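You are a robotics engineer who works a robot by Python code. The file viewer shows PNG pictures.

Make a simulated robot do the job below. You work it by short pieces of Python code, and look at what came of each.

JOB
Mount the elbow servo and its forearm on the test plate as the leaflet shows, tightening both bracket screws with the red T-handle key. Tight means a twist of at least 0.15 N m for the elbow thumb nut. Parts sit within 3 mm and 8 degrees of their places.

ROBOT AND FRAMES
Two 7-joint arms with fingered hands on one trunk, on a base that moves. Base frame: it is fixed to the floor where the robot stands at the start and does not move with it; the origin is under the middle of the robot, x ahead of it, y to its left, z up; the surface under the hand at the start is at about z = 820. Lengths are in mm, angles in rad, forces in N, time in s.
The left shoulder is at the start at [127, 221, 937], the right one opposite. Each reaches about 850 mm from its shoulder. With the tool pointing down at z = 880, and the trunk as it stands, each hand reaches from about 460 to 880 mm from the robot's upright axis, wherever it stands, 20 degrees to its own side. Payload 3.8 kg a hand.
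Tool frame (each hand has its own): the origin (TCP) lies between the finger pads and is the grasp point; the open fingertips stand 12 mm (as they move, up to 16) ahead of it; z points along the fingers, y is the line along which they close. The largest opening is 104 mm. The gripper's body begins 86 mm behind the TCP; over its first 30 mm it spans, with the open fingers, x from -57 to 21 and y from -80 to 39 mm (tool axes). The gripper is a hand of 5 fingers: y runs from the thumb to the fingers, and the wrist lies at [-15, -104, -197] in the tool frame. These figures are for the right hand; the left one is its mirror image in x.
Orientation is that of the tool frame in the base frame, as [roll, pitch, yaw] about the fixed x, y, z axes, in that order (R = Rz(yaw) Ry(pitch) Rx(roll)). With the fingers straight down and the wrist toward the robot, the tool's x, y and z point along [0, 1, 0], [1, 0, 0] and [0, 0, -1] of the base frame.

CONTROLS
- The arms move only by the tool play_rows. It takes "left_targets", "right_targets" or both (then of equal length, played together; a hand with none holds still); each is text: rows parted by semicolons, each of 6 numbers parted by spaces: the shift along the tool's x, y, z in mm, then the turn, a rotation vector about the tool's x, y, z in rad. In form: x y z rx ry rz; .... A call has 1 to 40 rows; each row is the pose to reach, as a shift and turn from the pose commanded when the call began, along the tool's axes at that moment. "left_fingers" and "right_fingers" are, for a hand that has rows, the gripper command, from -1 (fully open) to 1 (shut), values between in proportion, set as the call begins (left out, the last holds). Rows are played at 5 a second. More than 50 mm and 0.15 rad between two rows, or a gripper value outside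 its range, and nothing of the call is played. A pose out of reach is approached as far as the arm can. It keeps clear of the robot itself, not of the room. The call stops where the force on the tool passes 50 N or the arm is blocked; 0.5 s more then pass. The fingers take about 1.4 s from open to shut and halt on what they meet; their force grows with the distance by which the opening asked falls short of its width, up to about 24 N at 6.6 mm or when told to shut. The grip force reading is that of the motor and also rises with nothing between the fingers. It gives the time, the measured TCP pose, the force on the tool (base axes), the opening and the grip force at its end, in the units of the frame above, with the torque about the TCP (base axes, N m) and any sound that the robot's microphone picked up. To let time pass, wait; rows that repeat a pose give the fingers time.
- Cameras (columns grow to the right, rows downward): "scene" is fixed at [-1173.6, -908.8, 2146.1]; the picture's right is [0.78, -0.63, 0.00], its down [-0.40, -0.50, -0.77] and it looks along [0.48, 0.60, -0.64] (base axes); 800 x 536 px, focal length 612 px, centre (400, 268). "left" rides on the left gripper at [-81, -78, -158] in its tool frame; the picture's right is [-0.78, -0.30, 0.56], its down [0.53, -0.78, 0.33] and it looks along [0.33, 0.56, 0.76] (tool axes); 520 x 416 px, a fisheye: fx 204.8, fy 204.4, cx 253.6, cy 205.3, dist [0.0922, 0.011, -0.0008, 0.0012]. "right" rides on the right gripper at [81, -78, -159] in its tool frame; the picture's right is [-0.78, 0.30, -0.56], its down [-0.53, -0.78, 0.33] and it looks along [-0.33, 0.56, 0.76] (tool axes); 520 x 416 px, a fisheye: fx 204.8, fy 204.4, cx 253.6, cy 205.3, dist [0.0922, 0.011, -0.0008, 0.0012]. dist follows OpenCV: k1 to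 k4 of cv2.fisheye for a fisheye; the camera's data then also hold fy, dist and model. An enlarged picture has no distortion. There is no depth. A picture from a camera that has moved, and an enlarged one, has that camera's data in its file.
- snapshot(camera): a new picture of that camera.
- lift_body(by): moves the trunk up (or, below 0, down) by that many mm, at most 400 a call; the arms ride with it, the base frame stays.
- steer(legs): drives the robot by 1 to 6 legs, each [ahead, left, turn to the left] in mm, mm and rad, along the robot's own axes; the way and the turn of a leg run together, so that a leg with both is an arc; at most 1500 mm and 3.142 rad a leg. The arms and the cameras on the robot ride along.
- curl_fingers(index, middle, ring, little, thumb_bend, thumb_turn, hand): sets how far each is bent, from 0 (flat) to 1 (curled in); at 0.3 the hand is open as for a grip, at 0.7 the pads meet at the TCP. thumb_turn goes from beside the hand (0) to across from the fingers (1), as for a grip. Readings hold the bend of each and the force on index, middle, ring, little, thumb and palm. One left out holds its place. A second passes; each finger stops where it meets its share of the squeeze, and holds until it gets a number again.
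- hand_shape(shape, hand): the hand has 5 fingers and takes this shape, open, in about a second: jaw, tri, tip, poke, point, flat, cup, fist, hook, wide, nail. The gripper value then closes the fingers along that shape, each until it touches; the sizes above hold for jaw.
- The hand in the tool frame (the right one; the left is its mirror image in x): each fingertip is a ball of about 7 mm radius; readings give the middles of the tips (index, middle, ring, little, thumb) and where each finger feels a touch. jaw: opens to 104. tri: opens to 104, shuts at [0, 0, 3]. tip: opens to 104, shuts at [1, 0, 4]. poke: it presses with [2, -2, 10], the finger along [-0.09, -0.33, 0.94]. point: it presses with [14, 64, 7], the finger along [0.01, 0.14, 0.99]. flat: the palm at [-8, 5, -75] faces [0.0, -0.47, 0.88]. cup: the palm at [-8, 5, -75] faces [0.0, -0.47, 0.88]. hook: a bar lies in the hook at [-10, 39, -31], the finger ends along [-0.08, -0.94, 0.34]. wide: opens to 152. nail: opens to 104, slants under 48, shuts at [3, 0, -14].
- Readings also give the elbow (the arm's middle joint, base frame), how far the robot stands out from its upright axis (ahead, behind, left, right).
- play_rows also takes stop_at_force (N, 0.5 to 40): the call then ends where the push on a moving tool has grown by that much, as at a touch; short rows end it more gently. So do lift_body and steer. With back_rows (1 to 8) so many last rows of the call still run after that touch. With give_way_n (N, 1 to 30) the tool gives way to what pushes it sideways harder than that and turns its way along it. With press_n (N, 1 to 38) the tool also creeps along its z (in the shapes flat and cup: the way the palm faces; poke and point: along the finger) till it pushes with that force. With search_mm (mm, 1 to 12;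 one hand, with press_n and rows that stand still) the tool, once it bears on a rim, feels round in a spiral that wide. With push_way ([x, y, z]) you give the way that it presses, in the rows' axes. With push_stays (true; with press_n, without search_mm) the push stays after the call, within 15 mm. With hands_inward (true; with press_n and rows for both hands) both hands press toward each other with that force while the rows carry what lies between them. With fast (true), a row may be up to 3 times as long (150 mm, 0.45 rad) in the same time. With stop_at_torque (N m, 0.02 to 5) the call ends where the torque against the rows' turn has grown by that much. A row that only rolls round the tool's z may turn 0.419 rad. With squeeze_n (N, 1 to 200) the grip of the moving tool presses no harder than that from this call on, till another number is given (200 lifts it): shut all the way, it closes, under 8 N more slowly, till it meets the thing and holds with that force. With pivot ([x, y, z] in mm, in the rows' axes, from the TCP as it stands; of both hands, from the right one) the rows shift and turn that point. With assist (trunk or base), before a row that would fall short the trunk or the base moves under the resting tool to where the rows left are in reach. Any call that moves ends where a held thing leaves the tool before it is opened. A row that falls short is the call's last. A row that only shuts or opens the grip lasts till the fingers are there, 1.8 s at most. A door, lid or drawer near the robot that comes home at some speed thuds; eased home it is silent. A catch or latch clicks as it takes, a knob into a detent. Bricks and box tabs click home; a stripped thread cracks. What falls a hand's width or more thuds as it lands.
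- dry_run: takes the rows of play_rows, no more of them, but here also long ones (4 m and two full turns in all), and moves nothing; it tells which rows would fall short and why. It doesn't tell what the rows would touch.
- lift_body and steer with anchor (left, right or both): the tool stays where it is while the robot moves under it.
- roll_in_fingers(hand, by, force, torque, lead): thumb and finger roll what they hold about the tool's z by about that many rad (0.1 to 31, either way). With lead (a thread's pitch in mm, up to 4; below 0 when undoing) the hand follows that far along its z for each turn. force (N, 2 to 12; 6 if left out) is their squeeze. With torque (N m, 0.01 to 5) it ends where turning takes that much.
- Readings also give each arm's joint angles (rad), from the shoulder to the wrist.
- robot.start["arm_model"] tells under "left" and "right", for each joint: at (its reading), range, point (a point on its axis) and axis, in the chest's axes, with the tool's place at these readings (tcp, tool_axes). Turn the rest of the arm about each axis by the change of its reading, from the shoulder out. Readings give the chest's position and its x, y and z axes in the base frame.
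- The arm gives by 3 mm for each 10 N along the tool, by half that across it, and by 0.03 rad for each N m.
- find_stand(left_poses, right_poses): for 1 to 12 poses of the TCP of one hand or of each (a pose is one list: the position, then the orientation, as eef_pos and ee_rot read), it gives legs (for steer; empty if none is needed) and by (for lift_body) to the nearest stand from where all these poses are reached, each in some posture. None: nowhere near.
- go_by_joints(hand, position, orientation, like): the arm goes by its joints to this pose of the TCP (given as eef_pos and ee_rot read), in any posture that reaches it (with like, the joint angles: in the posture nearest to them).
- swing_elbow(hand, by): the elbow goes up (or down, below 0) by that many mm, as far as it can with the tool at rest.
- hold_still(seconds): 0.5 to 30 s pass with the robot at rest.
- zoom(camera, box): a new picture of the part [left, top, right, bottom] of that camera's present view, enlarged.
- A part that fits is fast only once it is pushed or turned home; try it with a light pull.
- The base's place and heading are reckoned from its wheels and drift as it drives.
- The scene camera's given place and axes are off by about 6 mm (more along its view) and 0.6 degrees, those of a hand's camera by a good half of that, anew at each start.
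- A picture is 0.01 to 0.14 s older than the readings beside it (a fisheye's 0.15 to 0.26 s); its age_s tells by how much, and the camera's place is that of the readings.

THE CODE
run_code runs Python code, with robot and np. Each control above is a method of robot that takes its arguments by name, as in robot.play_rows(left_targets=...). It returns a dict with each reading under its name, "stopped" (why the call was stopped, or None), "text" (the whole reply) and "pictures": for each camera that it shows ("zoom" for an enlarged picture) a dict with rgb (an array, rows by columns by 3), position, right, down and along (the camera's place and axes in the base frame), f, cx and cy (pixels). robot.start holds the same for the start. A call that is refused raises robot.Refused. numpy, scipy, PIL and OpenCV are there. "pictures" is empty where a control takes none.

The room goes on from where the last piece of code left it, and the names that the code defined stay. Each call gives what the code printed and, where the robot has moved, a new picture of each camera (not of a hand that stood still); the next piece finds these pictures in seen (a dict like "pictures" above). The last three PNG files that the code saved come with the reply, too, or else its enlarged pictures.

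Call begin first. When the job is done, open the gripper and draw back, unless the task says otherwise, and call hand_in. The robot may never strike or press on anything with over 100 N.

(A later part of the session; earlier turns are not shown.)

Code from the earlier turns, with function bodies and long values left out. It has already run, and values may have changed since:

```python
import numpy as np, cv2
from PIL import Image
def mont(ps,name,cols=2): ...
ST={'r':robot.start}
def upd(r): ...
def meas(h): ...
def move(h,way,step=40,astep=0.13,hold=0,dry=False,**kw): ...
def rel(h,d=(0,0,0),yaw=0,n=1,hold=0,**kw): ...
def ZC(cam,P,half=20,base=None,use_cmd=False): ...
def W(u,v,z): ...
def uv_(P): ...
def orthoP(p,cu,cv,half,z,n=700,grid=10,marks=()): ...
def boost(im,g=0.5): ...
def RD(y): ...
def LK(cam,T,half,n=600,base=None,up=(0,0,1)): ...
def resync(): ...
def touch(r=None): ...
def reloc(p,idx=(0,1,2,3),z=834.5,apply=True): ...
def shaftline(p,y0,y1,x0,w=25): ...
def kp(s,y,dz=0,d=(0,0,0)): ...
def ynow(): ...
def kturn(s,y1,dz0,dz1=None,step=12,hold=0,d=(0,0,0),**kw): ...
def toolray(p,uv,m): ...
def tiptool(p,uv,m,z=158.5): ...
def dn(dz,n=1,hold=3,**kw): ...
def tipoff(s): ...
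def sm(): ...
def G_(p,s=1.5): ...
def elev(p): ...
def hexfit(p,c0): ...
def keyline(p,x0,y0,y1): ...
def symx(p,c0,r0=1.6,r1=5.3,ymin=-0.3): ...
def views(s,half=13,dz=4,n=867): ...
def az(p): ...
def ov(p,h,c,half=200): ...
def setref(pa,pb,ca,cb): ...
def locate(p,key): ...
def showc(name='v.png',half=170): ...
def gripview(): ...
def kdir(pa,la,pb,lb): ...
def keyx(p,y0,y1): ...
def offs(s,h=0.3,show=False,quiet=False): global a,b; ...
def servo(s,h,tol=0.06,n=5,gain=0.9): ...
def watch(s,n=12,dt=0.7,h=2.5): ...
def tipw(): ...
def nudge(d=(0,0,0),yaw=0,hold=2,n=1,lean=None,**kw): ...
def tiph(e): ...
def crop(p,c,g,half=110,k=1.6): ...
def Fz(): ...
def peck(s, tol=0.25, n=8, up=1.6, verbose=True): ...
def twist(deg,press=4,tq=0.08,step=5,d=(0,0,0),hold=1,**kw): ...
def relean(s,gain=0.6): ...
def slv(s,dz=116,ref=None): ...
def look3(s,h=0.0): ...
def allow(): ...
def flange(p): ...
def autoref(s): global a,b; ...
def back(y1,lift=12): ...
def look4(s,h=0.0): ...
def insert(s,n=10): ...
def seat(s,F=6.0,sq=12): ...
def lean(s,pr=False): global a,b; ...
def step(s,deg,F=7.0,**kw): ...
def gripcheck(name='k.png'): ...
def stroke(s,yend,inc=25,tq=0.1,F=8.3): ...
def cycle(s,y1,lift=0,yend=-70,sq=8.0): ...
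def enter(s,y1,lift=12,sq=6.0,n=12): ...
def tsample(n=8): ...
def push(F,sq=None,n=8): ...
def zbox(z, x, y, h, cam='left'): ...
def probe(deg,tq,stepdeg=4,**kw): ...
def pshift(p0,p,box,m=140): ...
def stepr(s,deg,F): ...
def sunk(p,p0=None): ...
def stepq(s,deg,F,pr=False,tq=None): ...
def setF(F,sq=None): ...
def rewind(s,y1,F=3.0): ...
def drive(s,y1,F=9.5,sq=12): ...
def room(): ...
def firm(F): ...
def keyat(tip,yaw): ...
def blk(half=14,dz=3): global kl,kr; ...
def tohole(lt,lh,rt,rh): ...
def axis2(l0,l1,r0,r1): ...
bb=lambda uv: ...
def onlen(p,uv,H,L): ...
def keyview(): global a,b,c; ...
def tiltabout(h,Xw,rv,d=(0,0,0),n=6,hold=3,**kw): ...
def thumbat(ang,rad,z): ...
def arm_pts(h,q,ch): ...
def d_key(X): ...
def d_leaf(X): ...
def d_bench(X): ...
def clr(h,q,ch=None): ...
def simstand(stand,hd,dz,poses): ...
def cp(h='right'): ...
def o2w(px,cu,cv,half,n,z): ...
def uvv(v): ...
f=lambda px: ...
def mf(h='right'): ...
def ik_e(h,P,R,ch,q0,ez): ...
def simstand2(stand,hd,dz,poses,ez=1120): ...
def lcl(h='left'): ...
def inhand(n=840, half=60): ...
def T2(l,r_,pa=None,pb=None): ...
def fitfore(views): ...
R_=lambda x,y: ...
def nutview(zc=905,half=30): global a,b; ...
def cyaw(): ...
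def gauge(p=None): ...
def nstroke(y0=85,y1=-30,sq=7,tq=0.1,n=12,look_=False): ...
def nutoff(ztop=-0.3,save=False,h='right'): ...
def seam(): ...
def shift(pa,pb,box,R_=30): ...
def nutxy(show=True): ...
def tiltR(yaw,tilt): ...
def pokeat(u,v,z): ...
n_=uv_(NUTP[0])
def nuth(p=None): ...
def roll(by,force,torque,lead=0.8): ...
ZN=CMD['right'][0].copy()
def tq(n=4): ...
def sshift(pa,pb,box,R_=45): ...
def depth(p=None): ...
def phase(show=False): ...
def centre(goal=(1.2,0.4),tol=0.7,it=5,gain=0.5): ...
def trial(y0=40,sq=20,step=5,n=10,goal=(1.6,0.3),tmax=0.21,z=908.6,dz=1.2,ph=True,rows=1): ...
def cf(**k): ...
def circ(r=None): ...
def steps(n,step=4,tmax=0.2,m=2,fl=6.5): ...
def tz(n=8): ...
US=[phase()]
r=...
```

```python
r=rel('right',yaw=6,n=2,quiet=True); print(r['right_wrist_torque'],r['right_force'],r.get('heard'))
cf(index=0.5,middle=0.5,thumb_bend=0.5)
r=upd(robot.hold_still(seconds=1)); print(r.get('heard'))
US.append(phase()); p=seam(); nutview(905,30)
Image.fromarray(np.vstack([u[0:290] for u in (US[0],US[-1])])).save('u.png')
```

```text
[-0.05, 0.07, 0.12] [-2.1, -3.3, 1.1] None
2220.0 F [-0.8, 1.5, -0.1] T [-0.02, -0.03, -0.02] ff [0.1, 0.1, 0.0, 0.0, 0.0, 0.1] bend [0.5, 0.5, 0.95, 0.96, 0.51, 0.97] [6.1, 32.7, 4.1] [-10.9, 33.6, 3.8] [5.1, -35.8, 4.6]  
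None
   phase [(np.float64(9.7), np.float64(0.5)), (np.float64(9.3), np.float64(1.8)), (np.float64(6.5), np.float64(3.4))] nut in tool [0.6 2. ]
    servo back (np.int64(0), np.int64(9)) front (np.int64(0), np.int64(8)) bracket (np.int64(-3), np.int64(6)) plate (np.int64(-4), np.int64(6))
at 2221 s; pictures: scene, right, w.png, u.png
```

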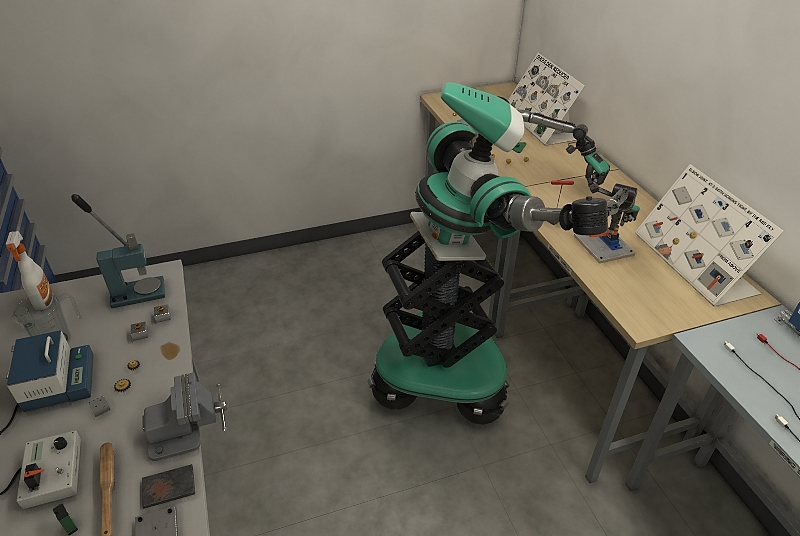

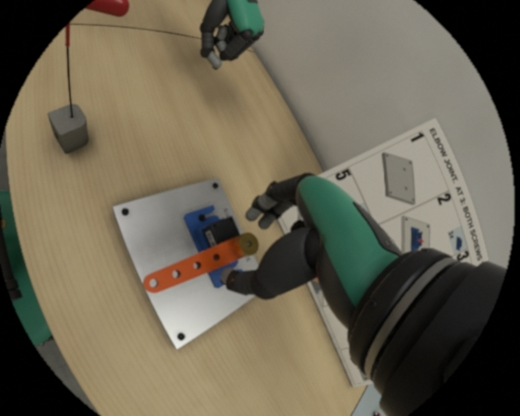

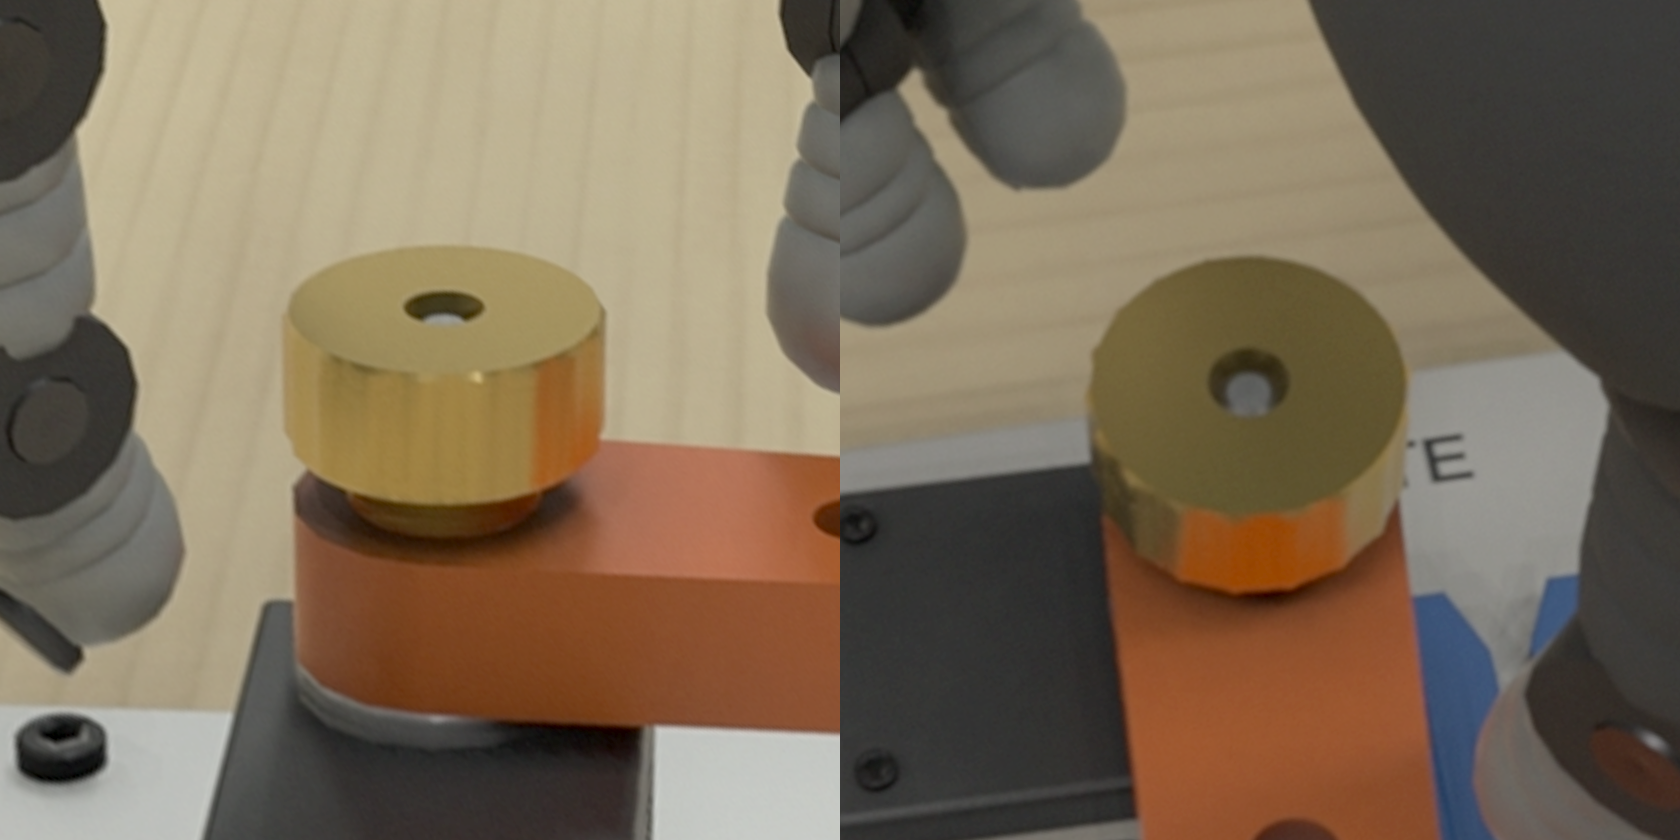

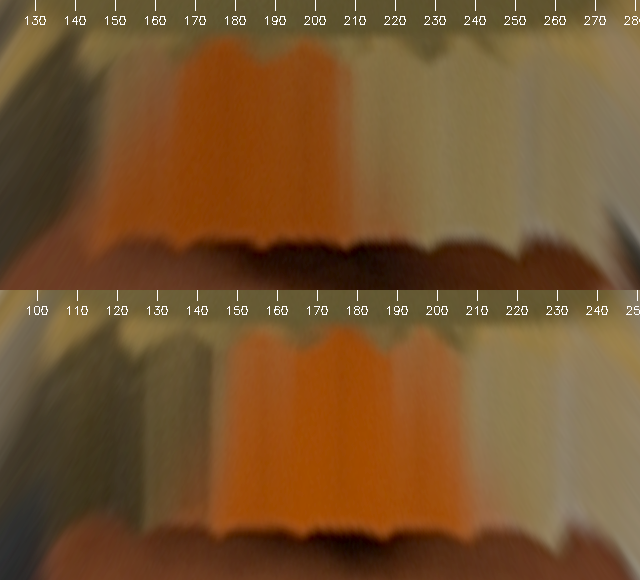

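```python
resync(); rel('right',(0,0,58),n=6,hold=1,quiet=True)
r=upd(robot.hand_shape(shape='poke',hand='right')); r=rel('right',hold=3,quiet=True); print(r['right_fingertips'],n_)
Rp=tiltR(35,15); resync()
move('right',pokeat(n_[0],n_[1]+22,950),hold=2,k=0); move('right',pokeat(n_[0]-1,n_[1]+24.5,915),step=10,hold=3,k=0,stop_at_force=2)
print(uvv(meas('right')[0]+meas('right')[1]@np.array(ST['r']['right_fingertips'][0])-W(0,0,0)))
a=LK('left',W(23,0,895),45,840); b=LK('right',W(22,0,895),45,840); mont([boost(a,0.7),boost(b,0.7)],'w.png')
```

```text
[[1.6, 0.1, 3.2], [-8.9, -2.2, -46.3], [-25.2, -7.2, -54.9], [-37.3, -8.4, -62.5], [5.8, -3.8, -40.8]] [ 23.24 -14.83 910.3 ]
t2226.6 right [509.7 -29.4 953.8] yaw 12.3 z [-0.093, -0.242, -0.966] F [-0.4, 0.7, 0.1] T [0.02, 0.04, 0.0] w 0.0 g 0.1 ff [0.0, 0.1, 0.0, 0.0, 0.0, 0.0]
   err [0.03 0.09 0.35] [-1.6 -3.3  6.5]
t2228.7 right [510.5 -26.4 918.5] yaw 12.3 z [-0.093, -0.24, -0.966] F [0.2, -0.3, -0.7] T [0.03, 0.0, 0.0] w 0.0 g 0.1 ff [0.0, 0.0, 0.0, 0.0, 0.0, 0.1]
   err [ 0.38  1.42 -0.05] [ 0.3 -2.8  5.5]
[ 22.05  11.12 914.95]
at 2229 s; pictures: scene, right, w.png
```

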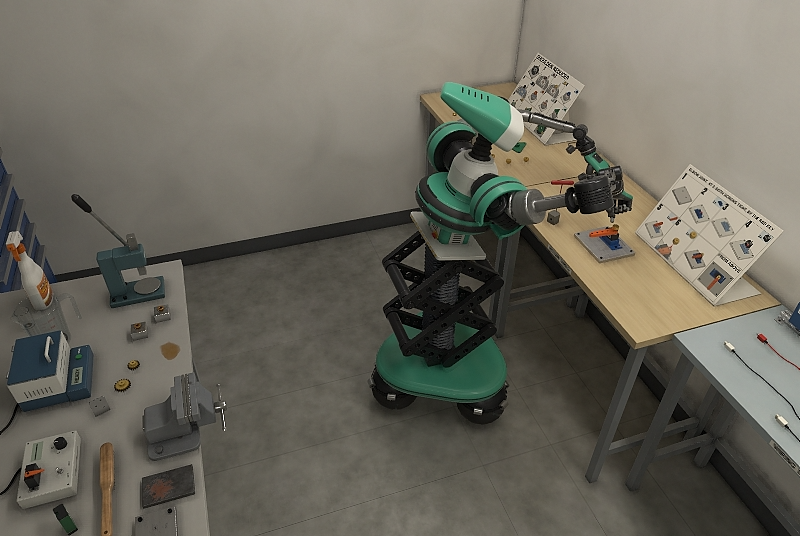

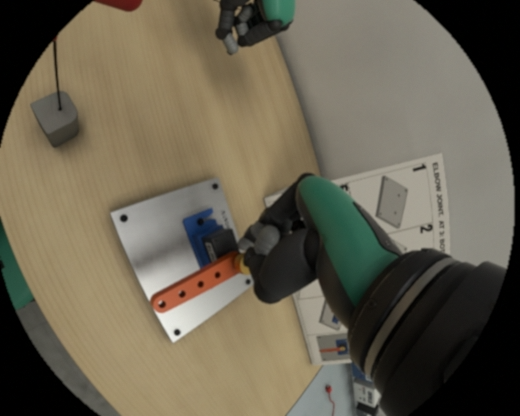

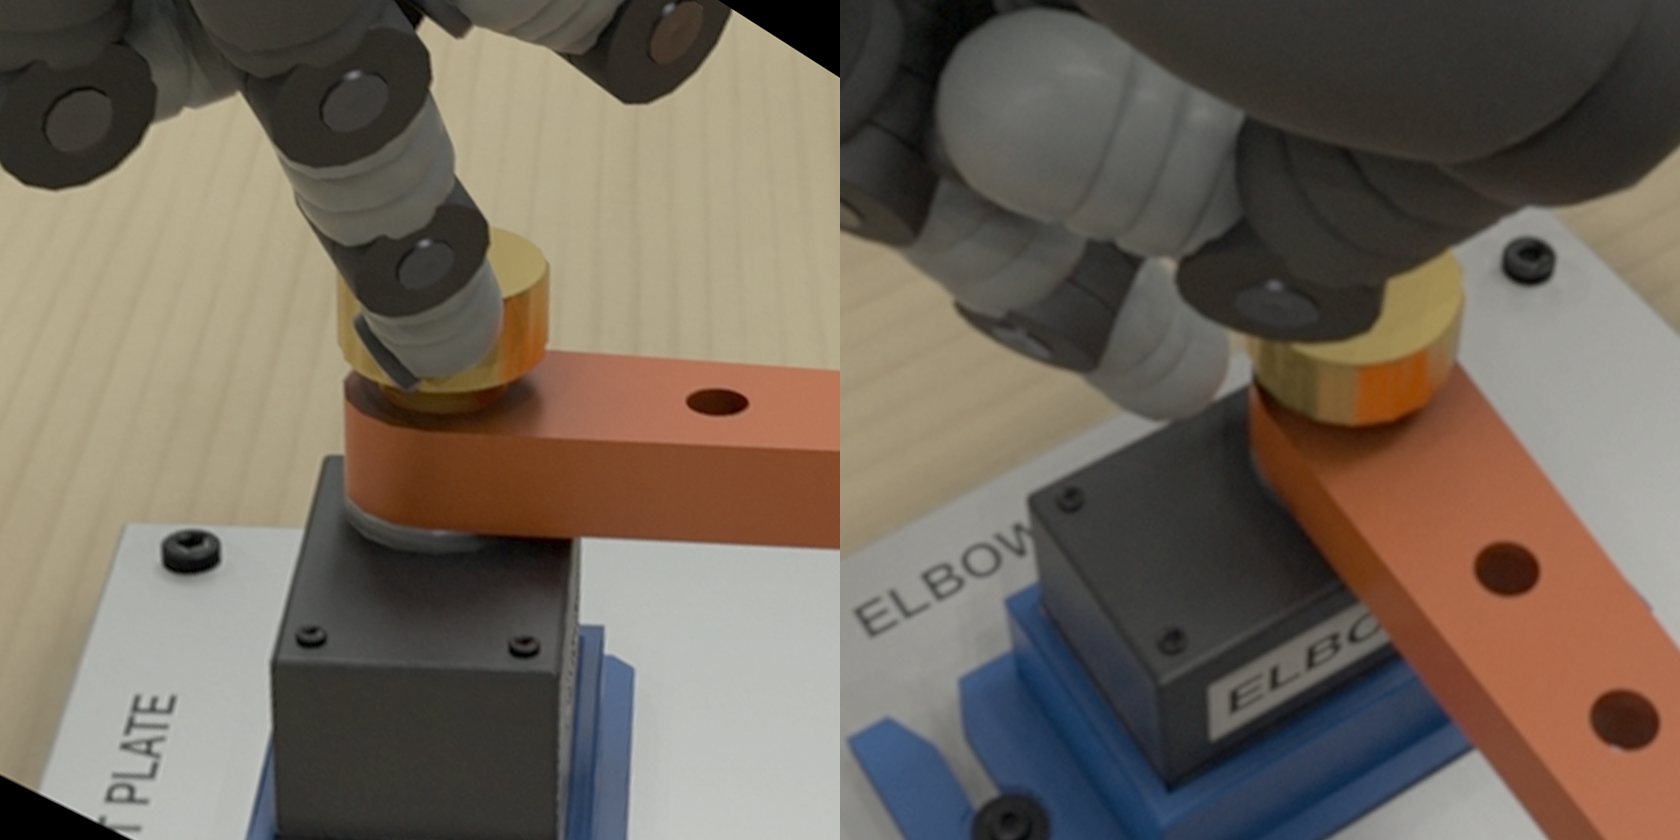

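```python
r=rel('right',(0,0,-19),n=6,hold=2,stop_at_force=2); print(r.get('heard'),r.get('stopped'))
if not r.get('stopped'):
    r=rel('right',(0,0,-14),n=14,stop_at_force=2.5); print(r.get('heard'),r.get('stopped'))
r=upd(robot.hold_still(seconds=1)); print(mf(),r['right_finger forces'],r.get('heard'),touch())
print(uvv(meas('right')[0]+meas('right')[1]@np.array(ST['r']['right_fingertips'][0])-W(0,0,0)))
a=LK('left',W(23,0,885),45,840); b=LK('right',W(22,0,885),45,840); mont([boost(a,0.7),boost(b,0.7)],'w.png')
```

```text
t2230.5 right [508.5 -26.7 898.6] yaw 12.3 z [-0.093, -0.24, -0.966] F [-0.5, -0.5, 0.1] T [0.0, 0.0, -0.03] w 0.0 g 0.0 ff [0.1, 0.0, 0.0, 0.0, 0.0, 0.1]
   err [-1.62  1.12 -0.95] [ 0.3 -2.8  5.5]
None None
STOPPED: stopped in row 11 (right hand): the force on the tool changed by as much as was asked; the commanded pose now lies on the row's line, as far along as the tool got
t2233.3 right [510.7 -26.5 891.1] yaw 12.3 z [-0.093, -0.242, -0.966] F [-0.3, -0.6, 2.1] T [0.04, 0.01, 0.04] w 0.0 g 0.1 ff [2.1, 0.0, 0.0, 0.0, 0.0, 0.0]
heard snap
   err [0.58 1.32 5.55] [-1.6 -3.3  6.5]
    ['heard: snap', "stopped in row 11 (right hand): the force on the tool changed by as much as was asked; the commanded pose now lies on the row's line, as far along as the tool got"]
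snap stopped in row 11 (right hand): the force on the tool changed by as much as was asked; the commanded pose now lies on the row's line, as far along as the tool got
[-0.79, 0.26, 1.96] [2.9, 0.0, 0.0, 0.0, 0.1, 0.1] None ['right_touch: [[5.8, 4.9, 11.1], -, -, -, -]']
[ 21.54  11.28 888.91]
at 2234 s; pictures: scene, right, w.png
```

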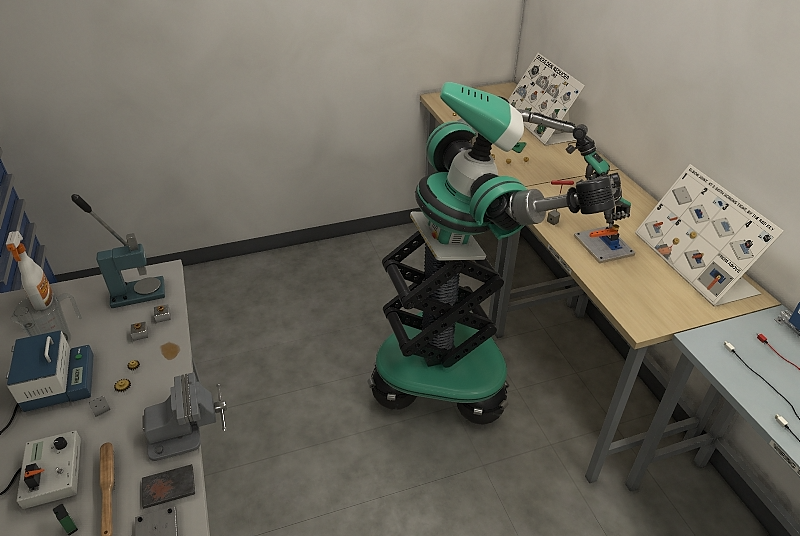

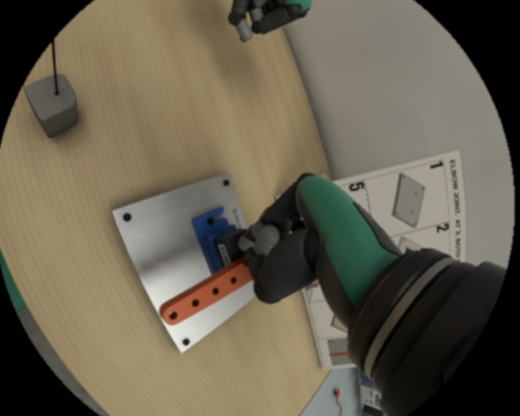

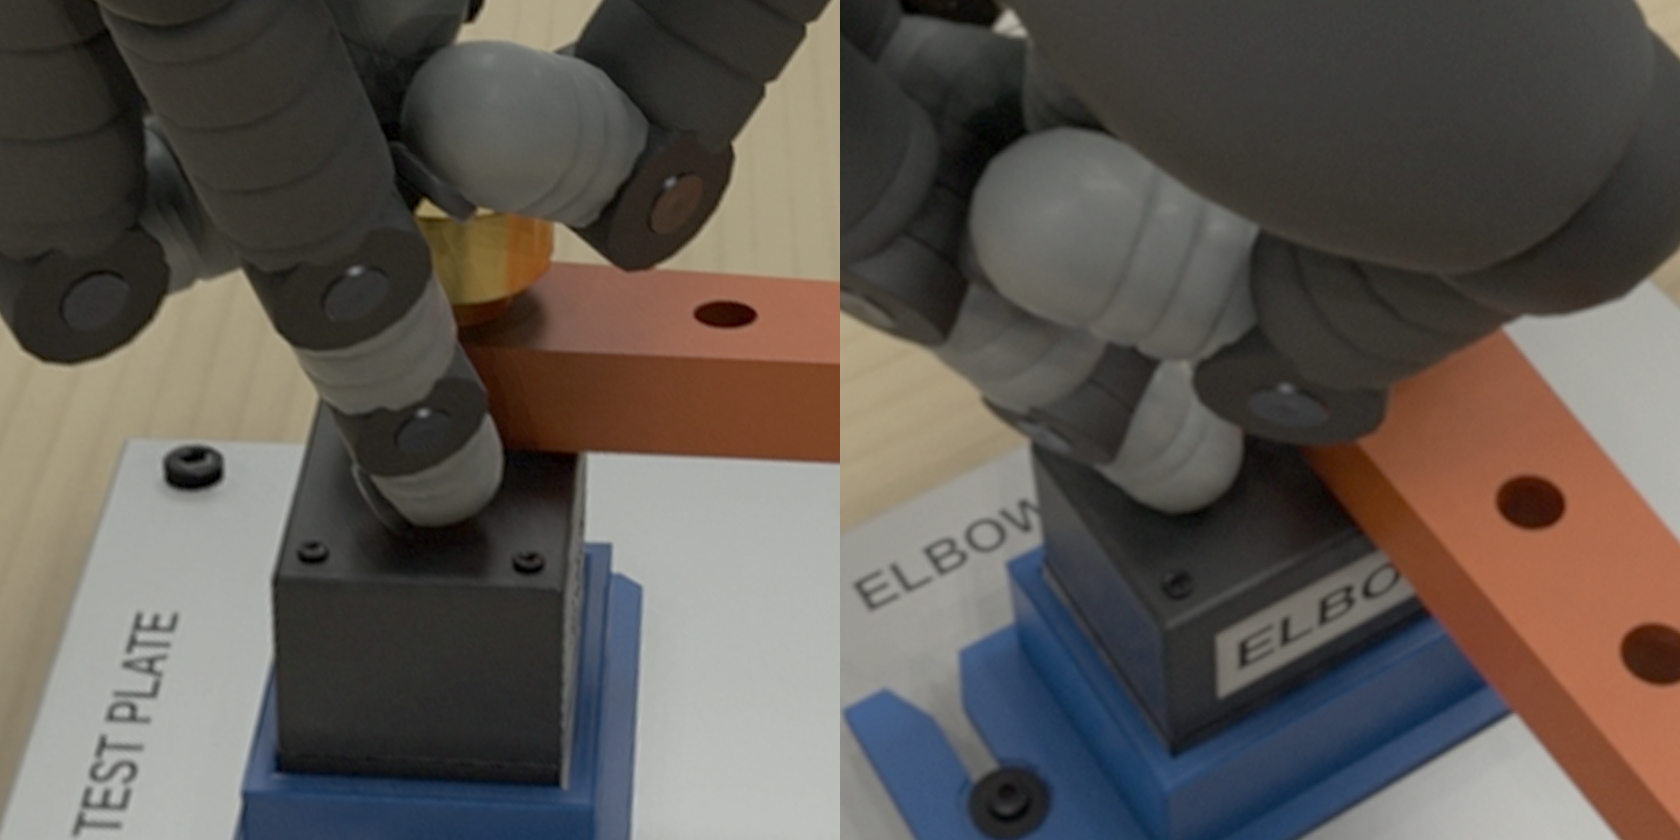

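```python
resync(); r=rel('right',(0,0,12),n=6,hold=1); print(r.get('heard'))
r=rel('right',(0,0,70),n=5,hold=1); print(r.get('heard'))
resync(); move('right',(W(45,-75,975),RD(40)),hold=2,k=0); print(ST['r'].get('heard'))
p=seam()
a=LK('left',W(0,0,870),80,840); b=LK('right',W(-5,0,860),100,840); mont([boost(a,0.7),boost(b,0.7)],'w.png')
```

```text
t2235.9 right [509.8 -27.2 903.1] yaw 12.3 z [-0.093, -0.24, -0.966] F [-0.3, 0.4, -0.4] T [-0.02, 0.04, 0.03] w 0.0 g 0.1 ff [0.1, 0.1, 0.1, 0.0, 0.0, 0.1]
   err [ 0.6 -1.7 -1.1] [0. 0. 0.]
None
t2237.2 right [510.7 -27.1 972.2] yaw 12.3 z [-0.091, -0.241, -0.966] F [-0.5, 0.1, 0.2] T [-0.01, 0.0, -0.01] w 0.0 g 0.0 ff [0.0, 0.0, 0.1, 0.0, 0.0, 0.0]
   err [ 1.5 -1.6 -2. ] [-1.5 -2.4  0.4]
None
t2238.4 right [ 498.9 -112.5  976.1] yaw 17.6 z [-0.004, -0.002, -1.0] F [-0.1, 0.5, 0.0] T [0.01, 0.01, -0.03] w 0.0 g 0.1 ff [0.1, 0.1, 0.0, 0.0, 0.0, 0.1]
   err [0.59 0.53 1.1 ] [-2.4  4.1 -5. ]
None
    servo back (np.int64(0), np.int64(11)) front (np.int64(0), np.int64(12)) bracket (np.int64(-3), np.int64(12)) plate (np.int64(-2), np.int64(10))
at 2238 s; pictures: scene, right, w.png
```

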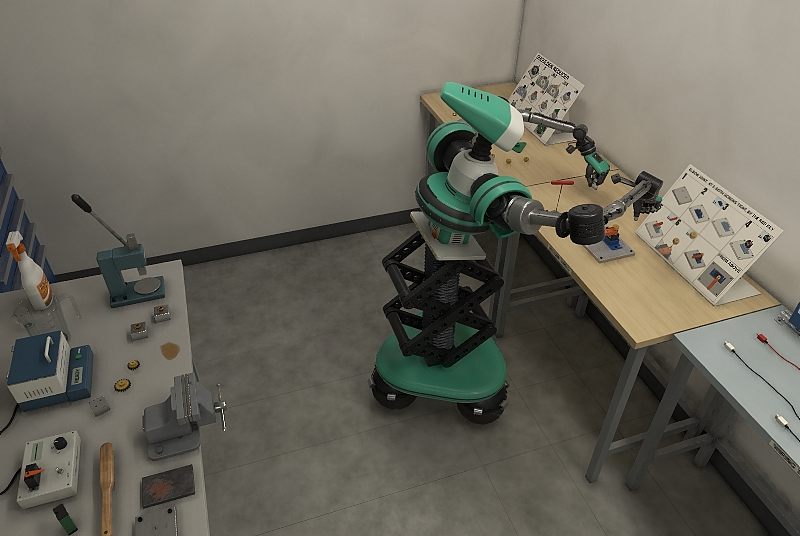

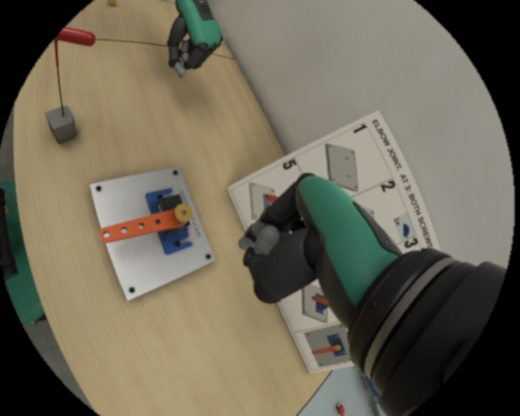

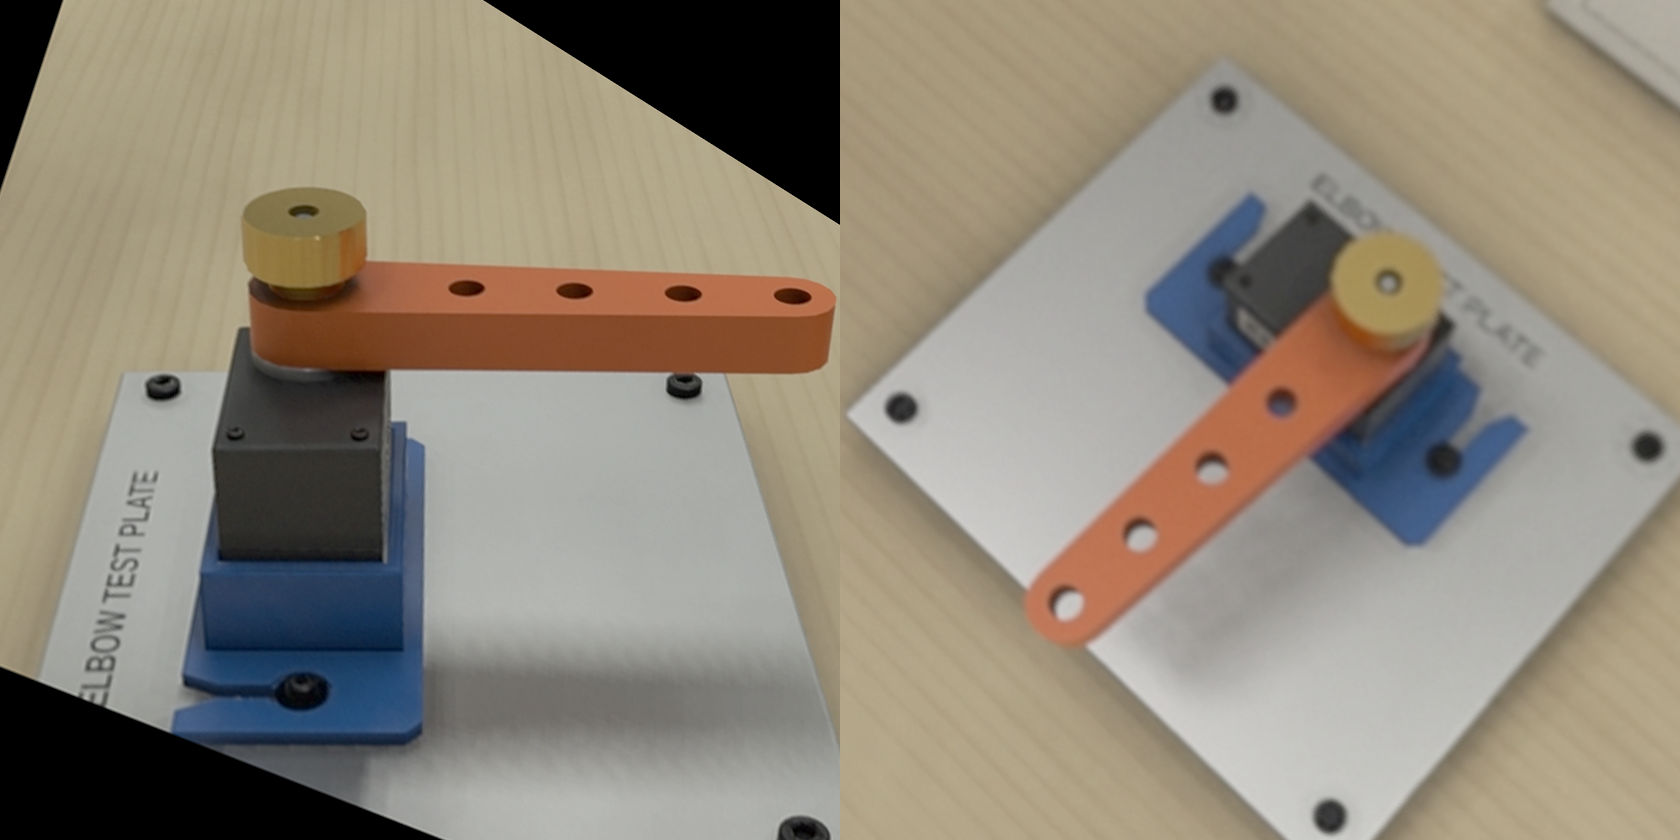

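```python
p=cp(); z=ZC('right',W(-15,-10,880),50,p)
o1=orthoP(z,-20,-10,65,895,n=780); o2=orthoP(z,0,0,75,835,n=780); mont([boost(o1,0.7),boost(o2,0.7)],'u.png')
resync(); move('right',(W(-20,-110,1000),RD(40)),hold=2,k=0); print(ST['r'].get('heard')); lcl('right'); lcl('left')
a=LK('right',W(215,-140,900),190,1300); Image.fromarray(boost(a,0.7) if not isinstance(boost(a,0.7),dict) else boost(a,0.7)['rgb']).save('w.png')
```

```text
t2239.6 right [ 424.2 -121.1 1000.1] yaw 17.5 z [0.001, 0.008, -1.0] F [-0.6, -0.1, -0.5] T [-0.03, 0.0, 0.0] w 0.0 g 0.0 ff [0.0, 0.1, 0.1, 0.0, 0.0, 0.1]
   err [-0.72 -0.11  0.1 ] [ 7.8 -1.3 -6. ]
None
  tcp [ -20.6 -110.4 1000.1] yaw 39.7 elbow [-388. -315. 1130.] clear key/leaflet/bench [224, 206, 166] [-0.32  1.74  0.8   1.94  1.94 -1.12 -0.22]
  tcp [109.5 263.  884.7] yaw -60.0 elbow [-190.  561. 1112.] clear key/leaflet/bench [77, 203, 52] [ 1.94  0.64 -1.79  1.41  1.94 -0.85 -0.39]
at 2240 s; pictures: scene, right, u.png, w.png
```

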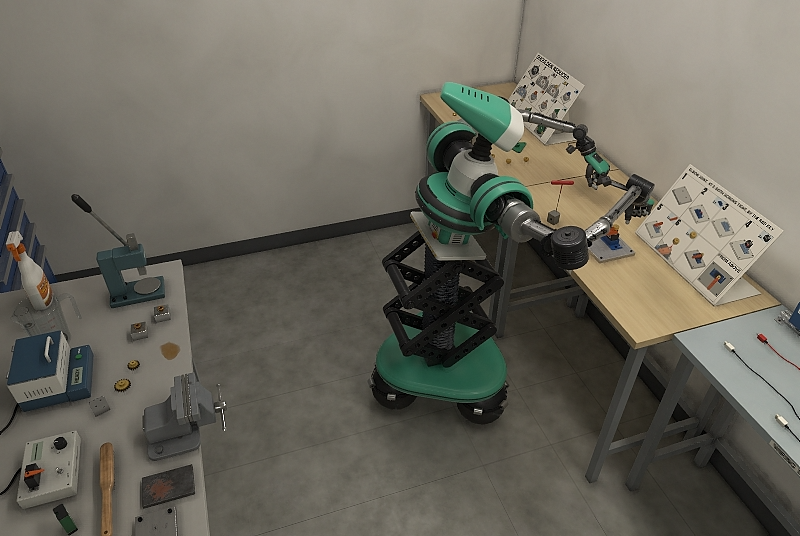

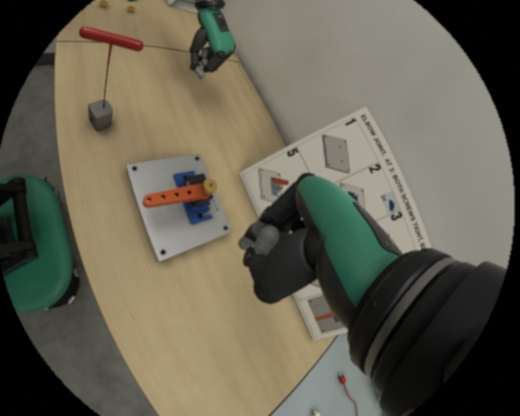

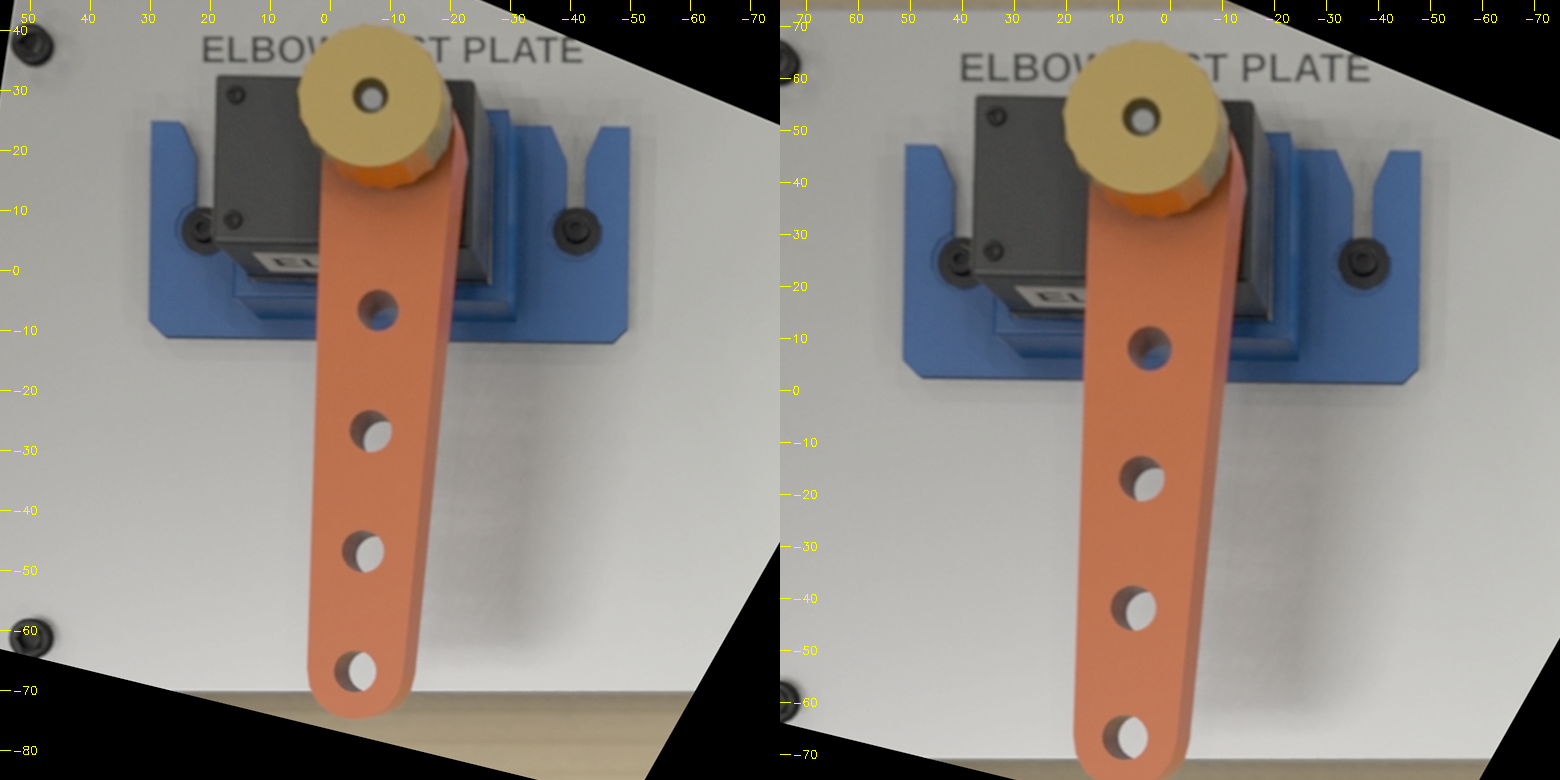

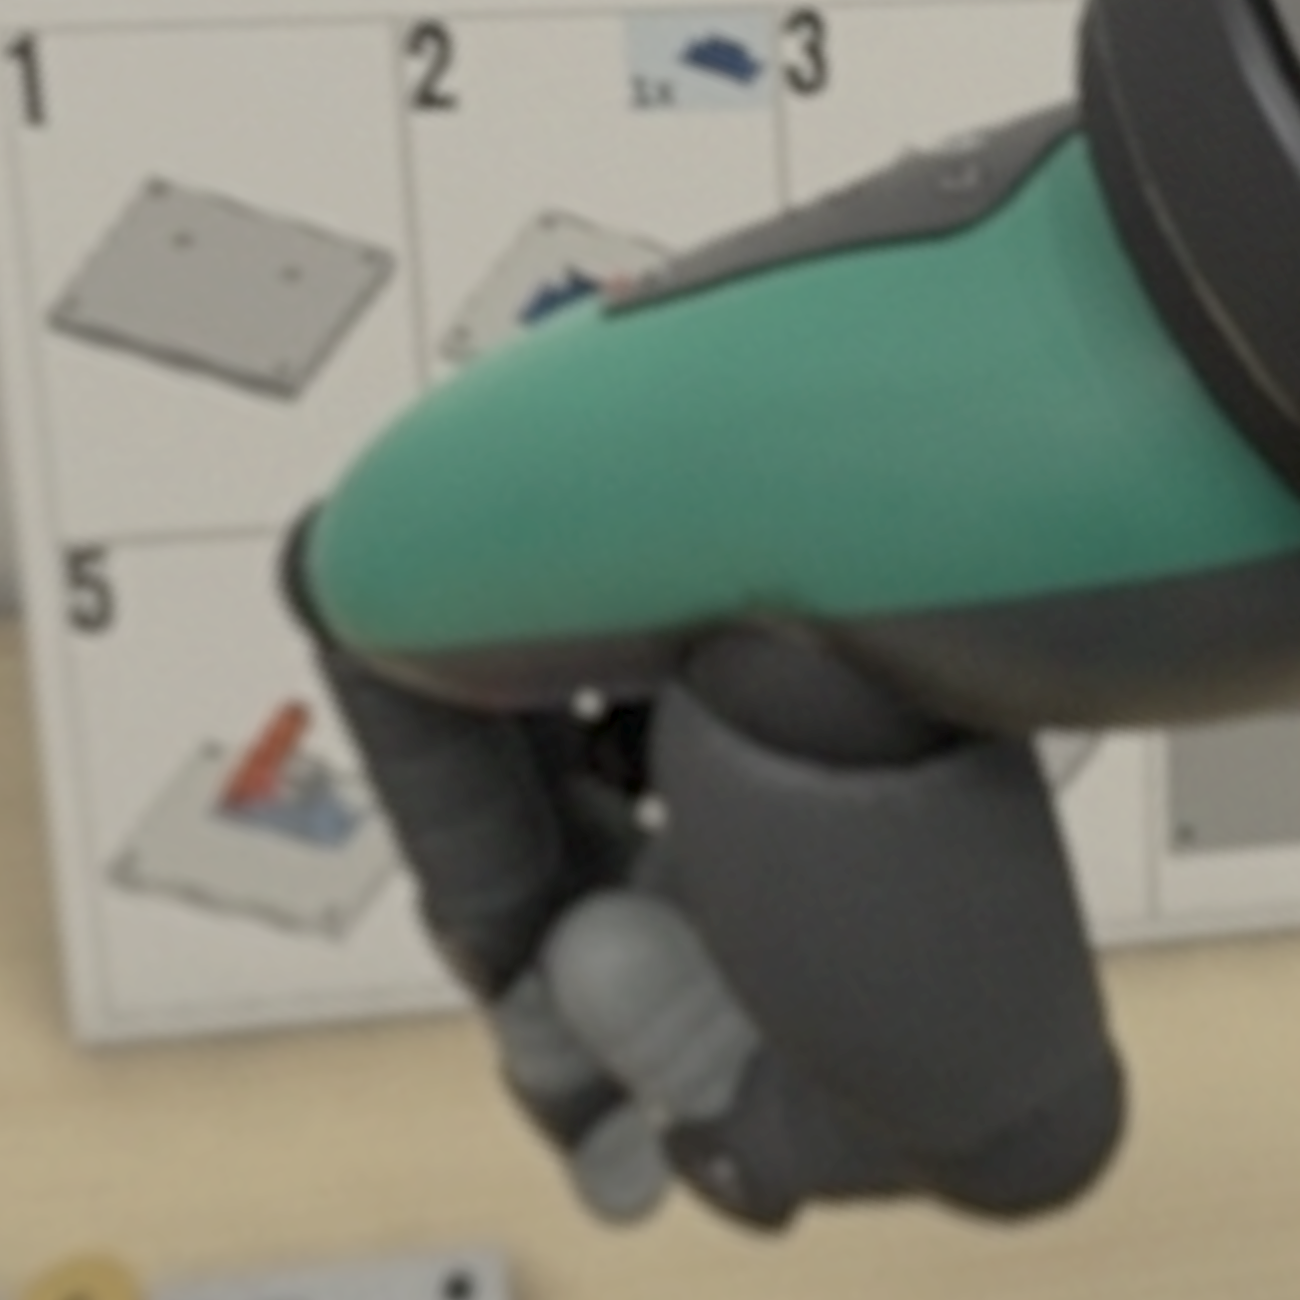

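```python
resync(); move('right',[(W(58,-93,990),RD(0)),(W(58,-93,940),RD(0))],hold=3,k=0); lcl('right')
p=cp(); print(uv_(p['position']))
zA=ZC('right',W(10,-5,880),42,p); zB=ZC('right',W(-35,-10,895),42,p); zP=ZC('right',W(0,0,835),95,p)
o1=orthoP(zA,10,-2,45,880,n=850); o2=orthoP(zB,-30,-10,45,895,n=850); mont([boost(o1,0.7),boost(o2,0.7)],'u.png')
reloc(zP,apply=False)
Image.fromarray(boost(orthoP(zP,0,0,90,835,n=900),0.7)).save('w.png')
```

```text
t2242.0 right [ 504.1 -135.   939. ] yaw -21.8 z [0.003, -0.005, -1.0] F [0.6, -0.1, -0.5] T [-0.02, -0.01, 0.01] w 0.0 g 0.1 ff [0.1, 0.1, 0.1, 0.1, 0.1, 0.1]
   err [ 0.52 -0.4  -1.  ] [-5.4 -2.8  6.1]
  tcp [ 58.6 -93.2 939. ] yaw 0.4 elbow [-323. -277. 1189.] clear key/leaflet/bench [172, 109, 105] [-0.46  2.08  0.68  1.92  1.44 -0.89  0.84]
[ -20.86   -8.79 1102.1 ]
shift [ 0.8  -0.98] turn -0.20 scale 1.0102
at 2242 s; pictures: scene, right, u.png, w.png
```

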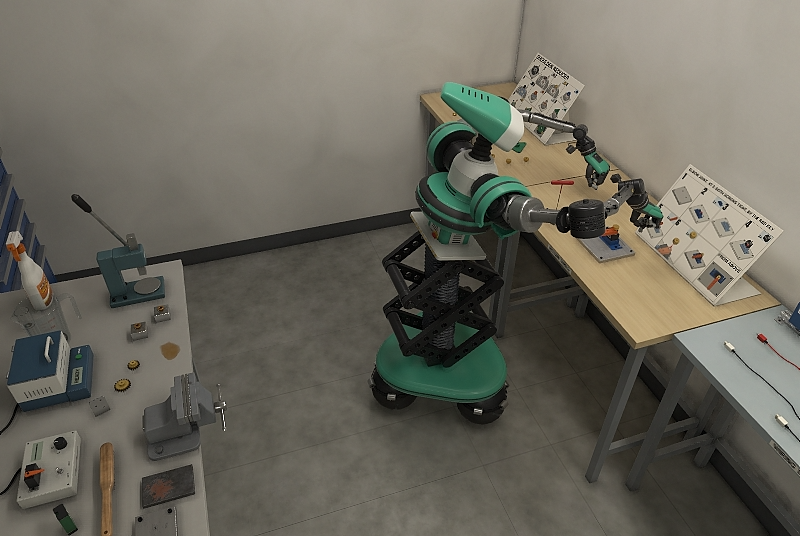

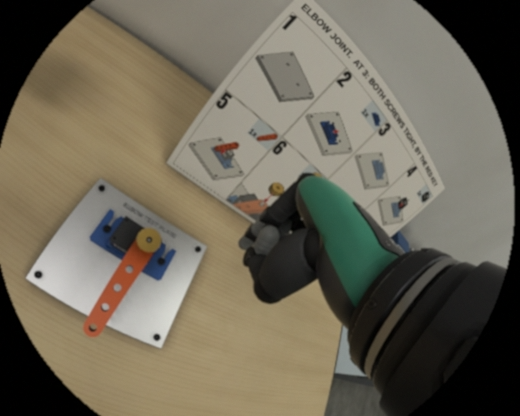

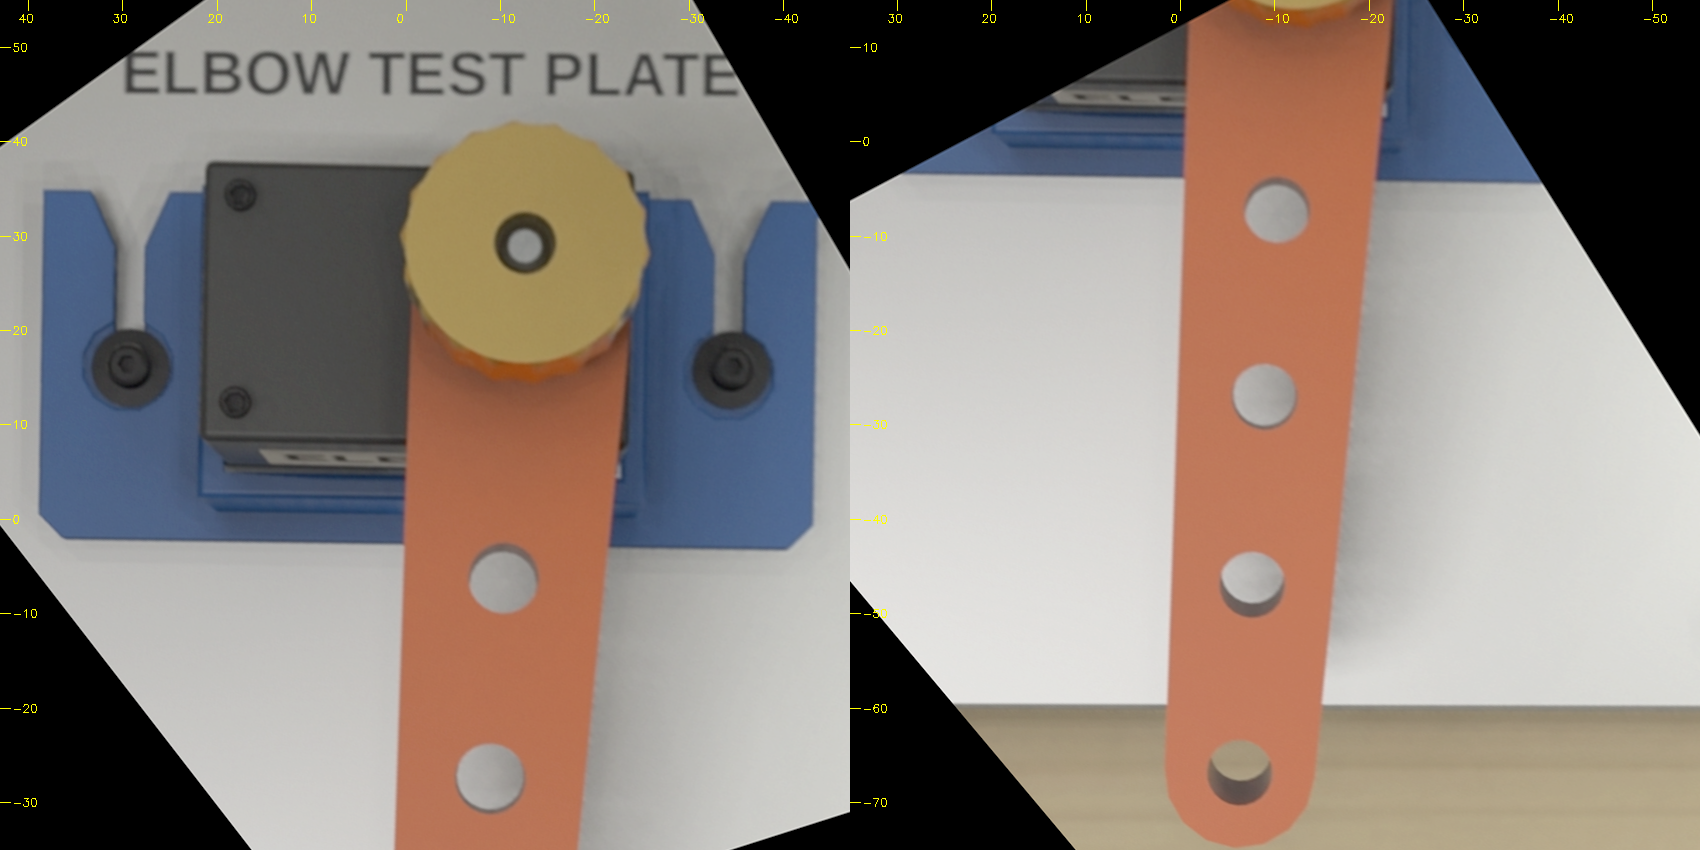

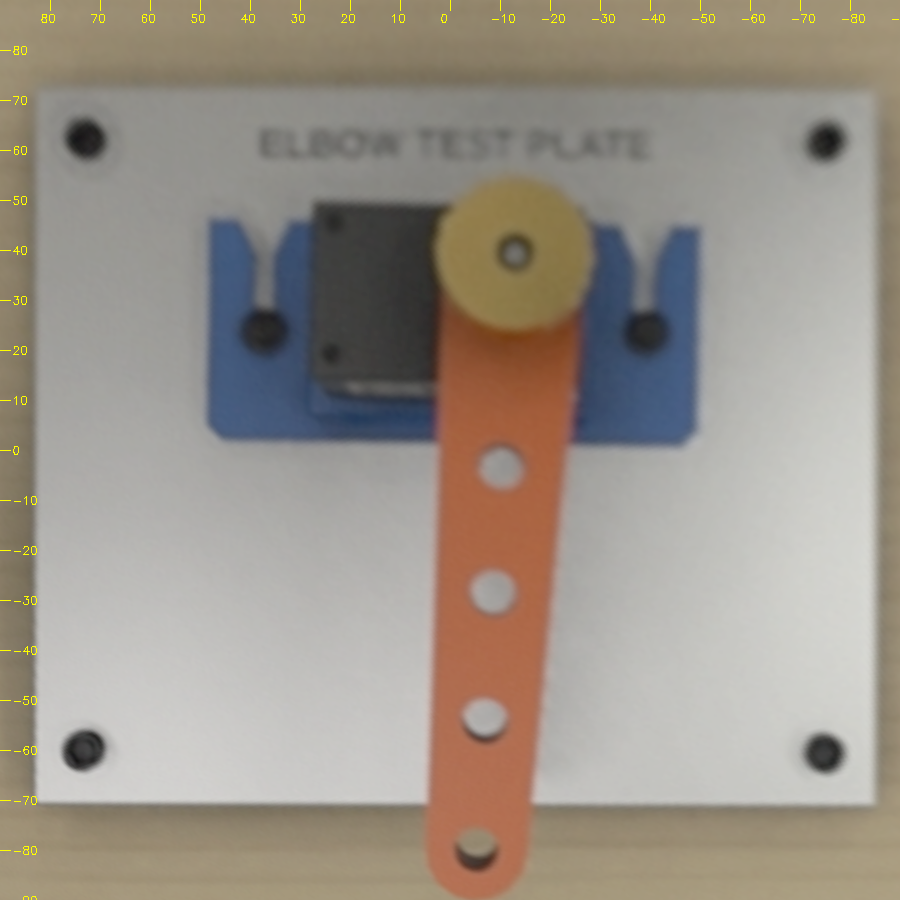

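```python
zA0,zB0,zP0=zA,zB,zP
Rp=RD(0); resync()
move('right',[(W(58,-93,975),RD(0)),pokeat(-60,22,975),pokeat(-60,22,930)],hold=1,k=0,quiet=True)
move('right',pokeat(-60,22,890),step=10,hold=3,k=0,stop_at_force=2); lcl('right')
def tipuv(): return uvv(meas('right')[0]+meas('right')[1]@np.array(ST['r']['right_fingertips'][0])-W(0,0,0)).round(1)
print(tipuv(),mf(),ST['r'].get('heard'))
a=LK('left',W(-30,0,885),60,840); b=LK('right',W(-45,0,890),50,840); mont([boost(a,0.7),boost(b,0.7)],'w.png')
```

```text
t2246.7 right [434.   15.1 892.2] yaw -22.1 z [-0.004, 0.002, -1.0] F [1.2, 0.1, 0.5] T [-0.01, -0.01, 0.03] w 0.0 g 0.1 ff [0.0, 0.0, 0.0, 0.0, 0.0, 0.0]
   err [-2.28  0.28 -0.7 ] [1.7 4.3 0.1]
  tcp [-62.8  19.5 892.2] yaw 0.0 elbow [-317. -267. 1204.] clear key/leaflet/bench [56, 189, 58] [-0.43  2.15  0.67  2.42  1.13 -1.03  1.49]
[-62.2  21.4 889.3] [0.25, -0.31, -0.5] None
at 2247 s; pictures: scene, right, w.png
```

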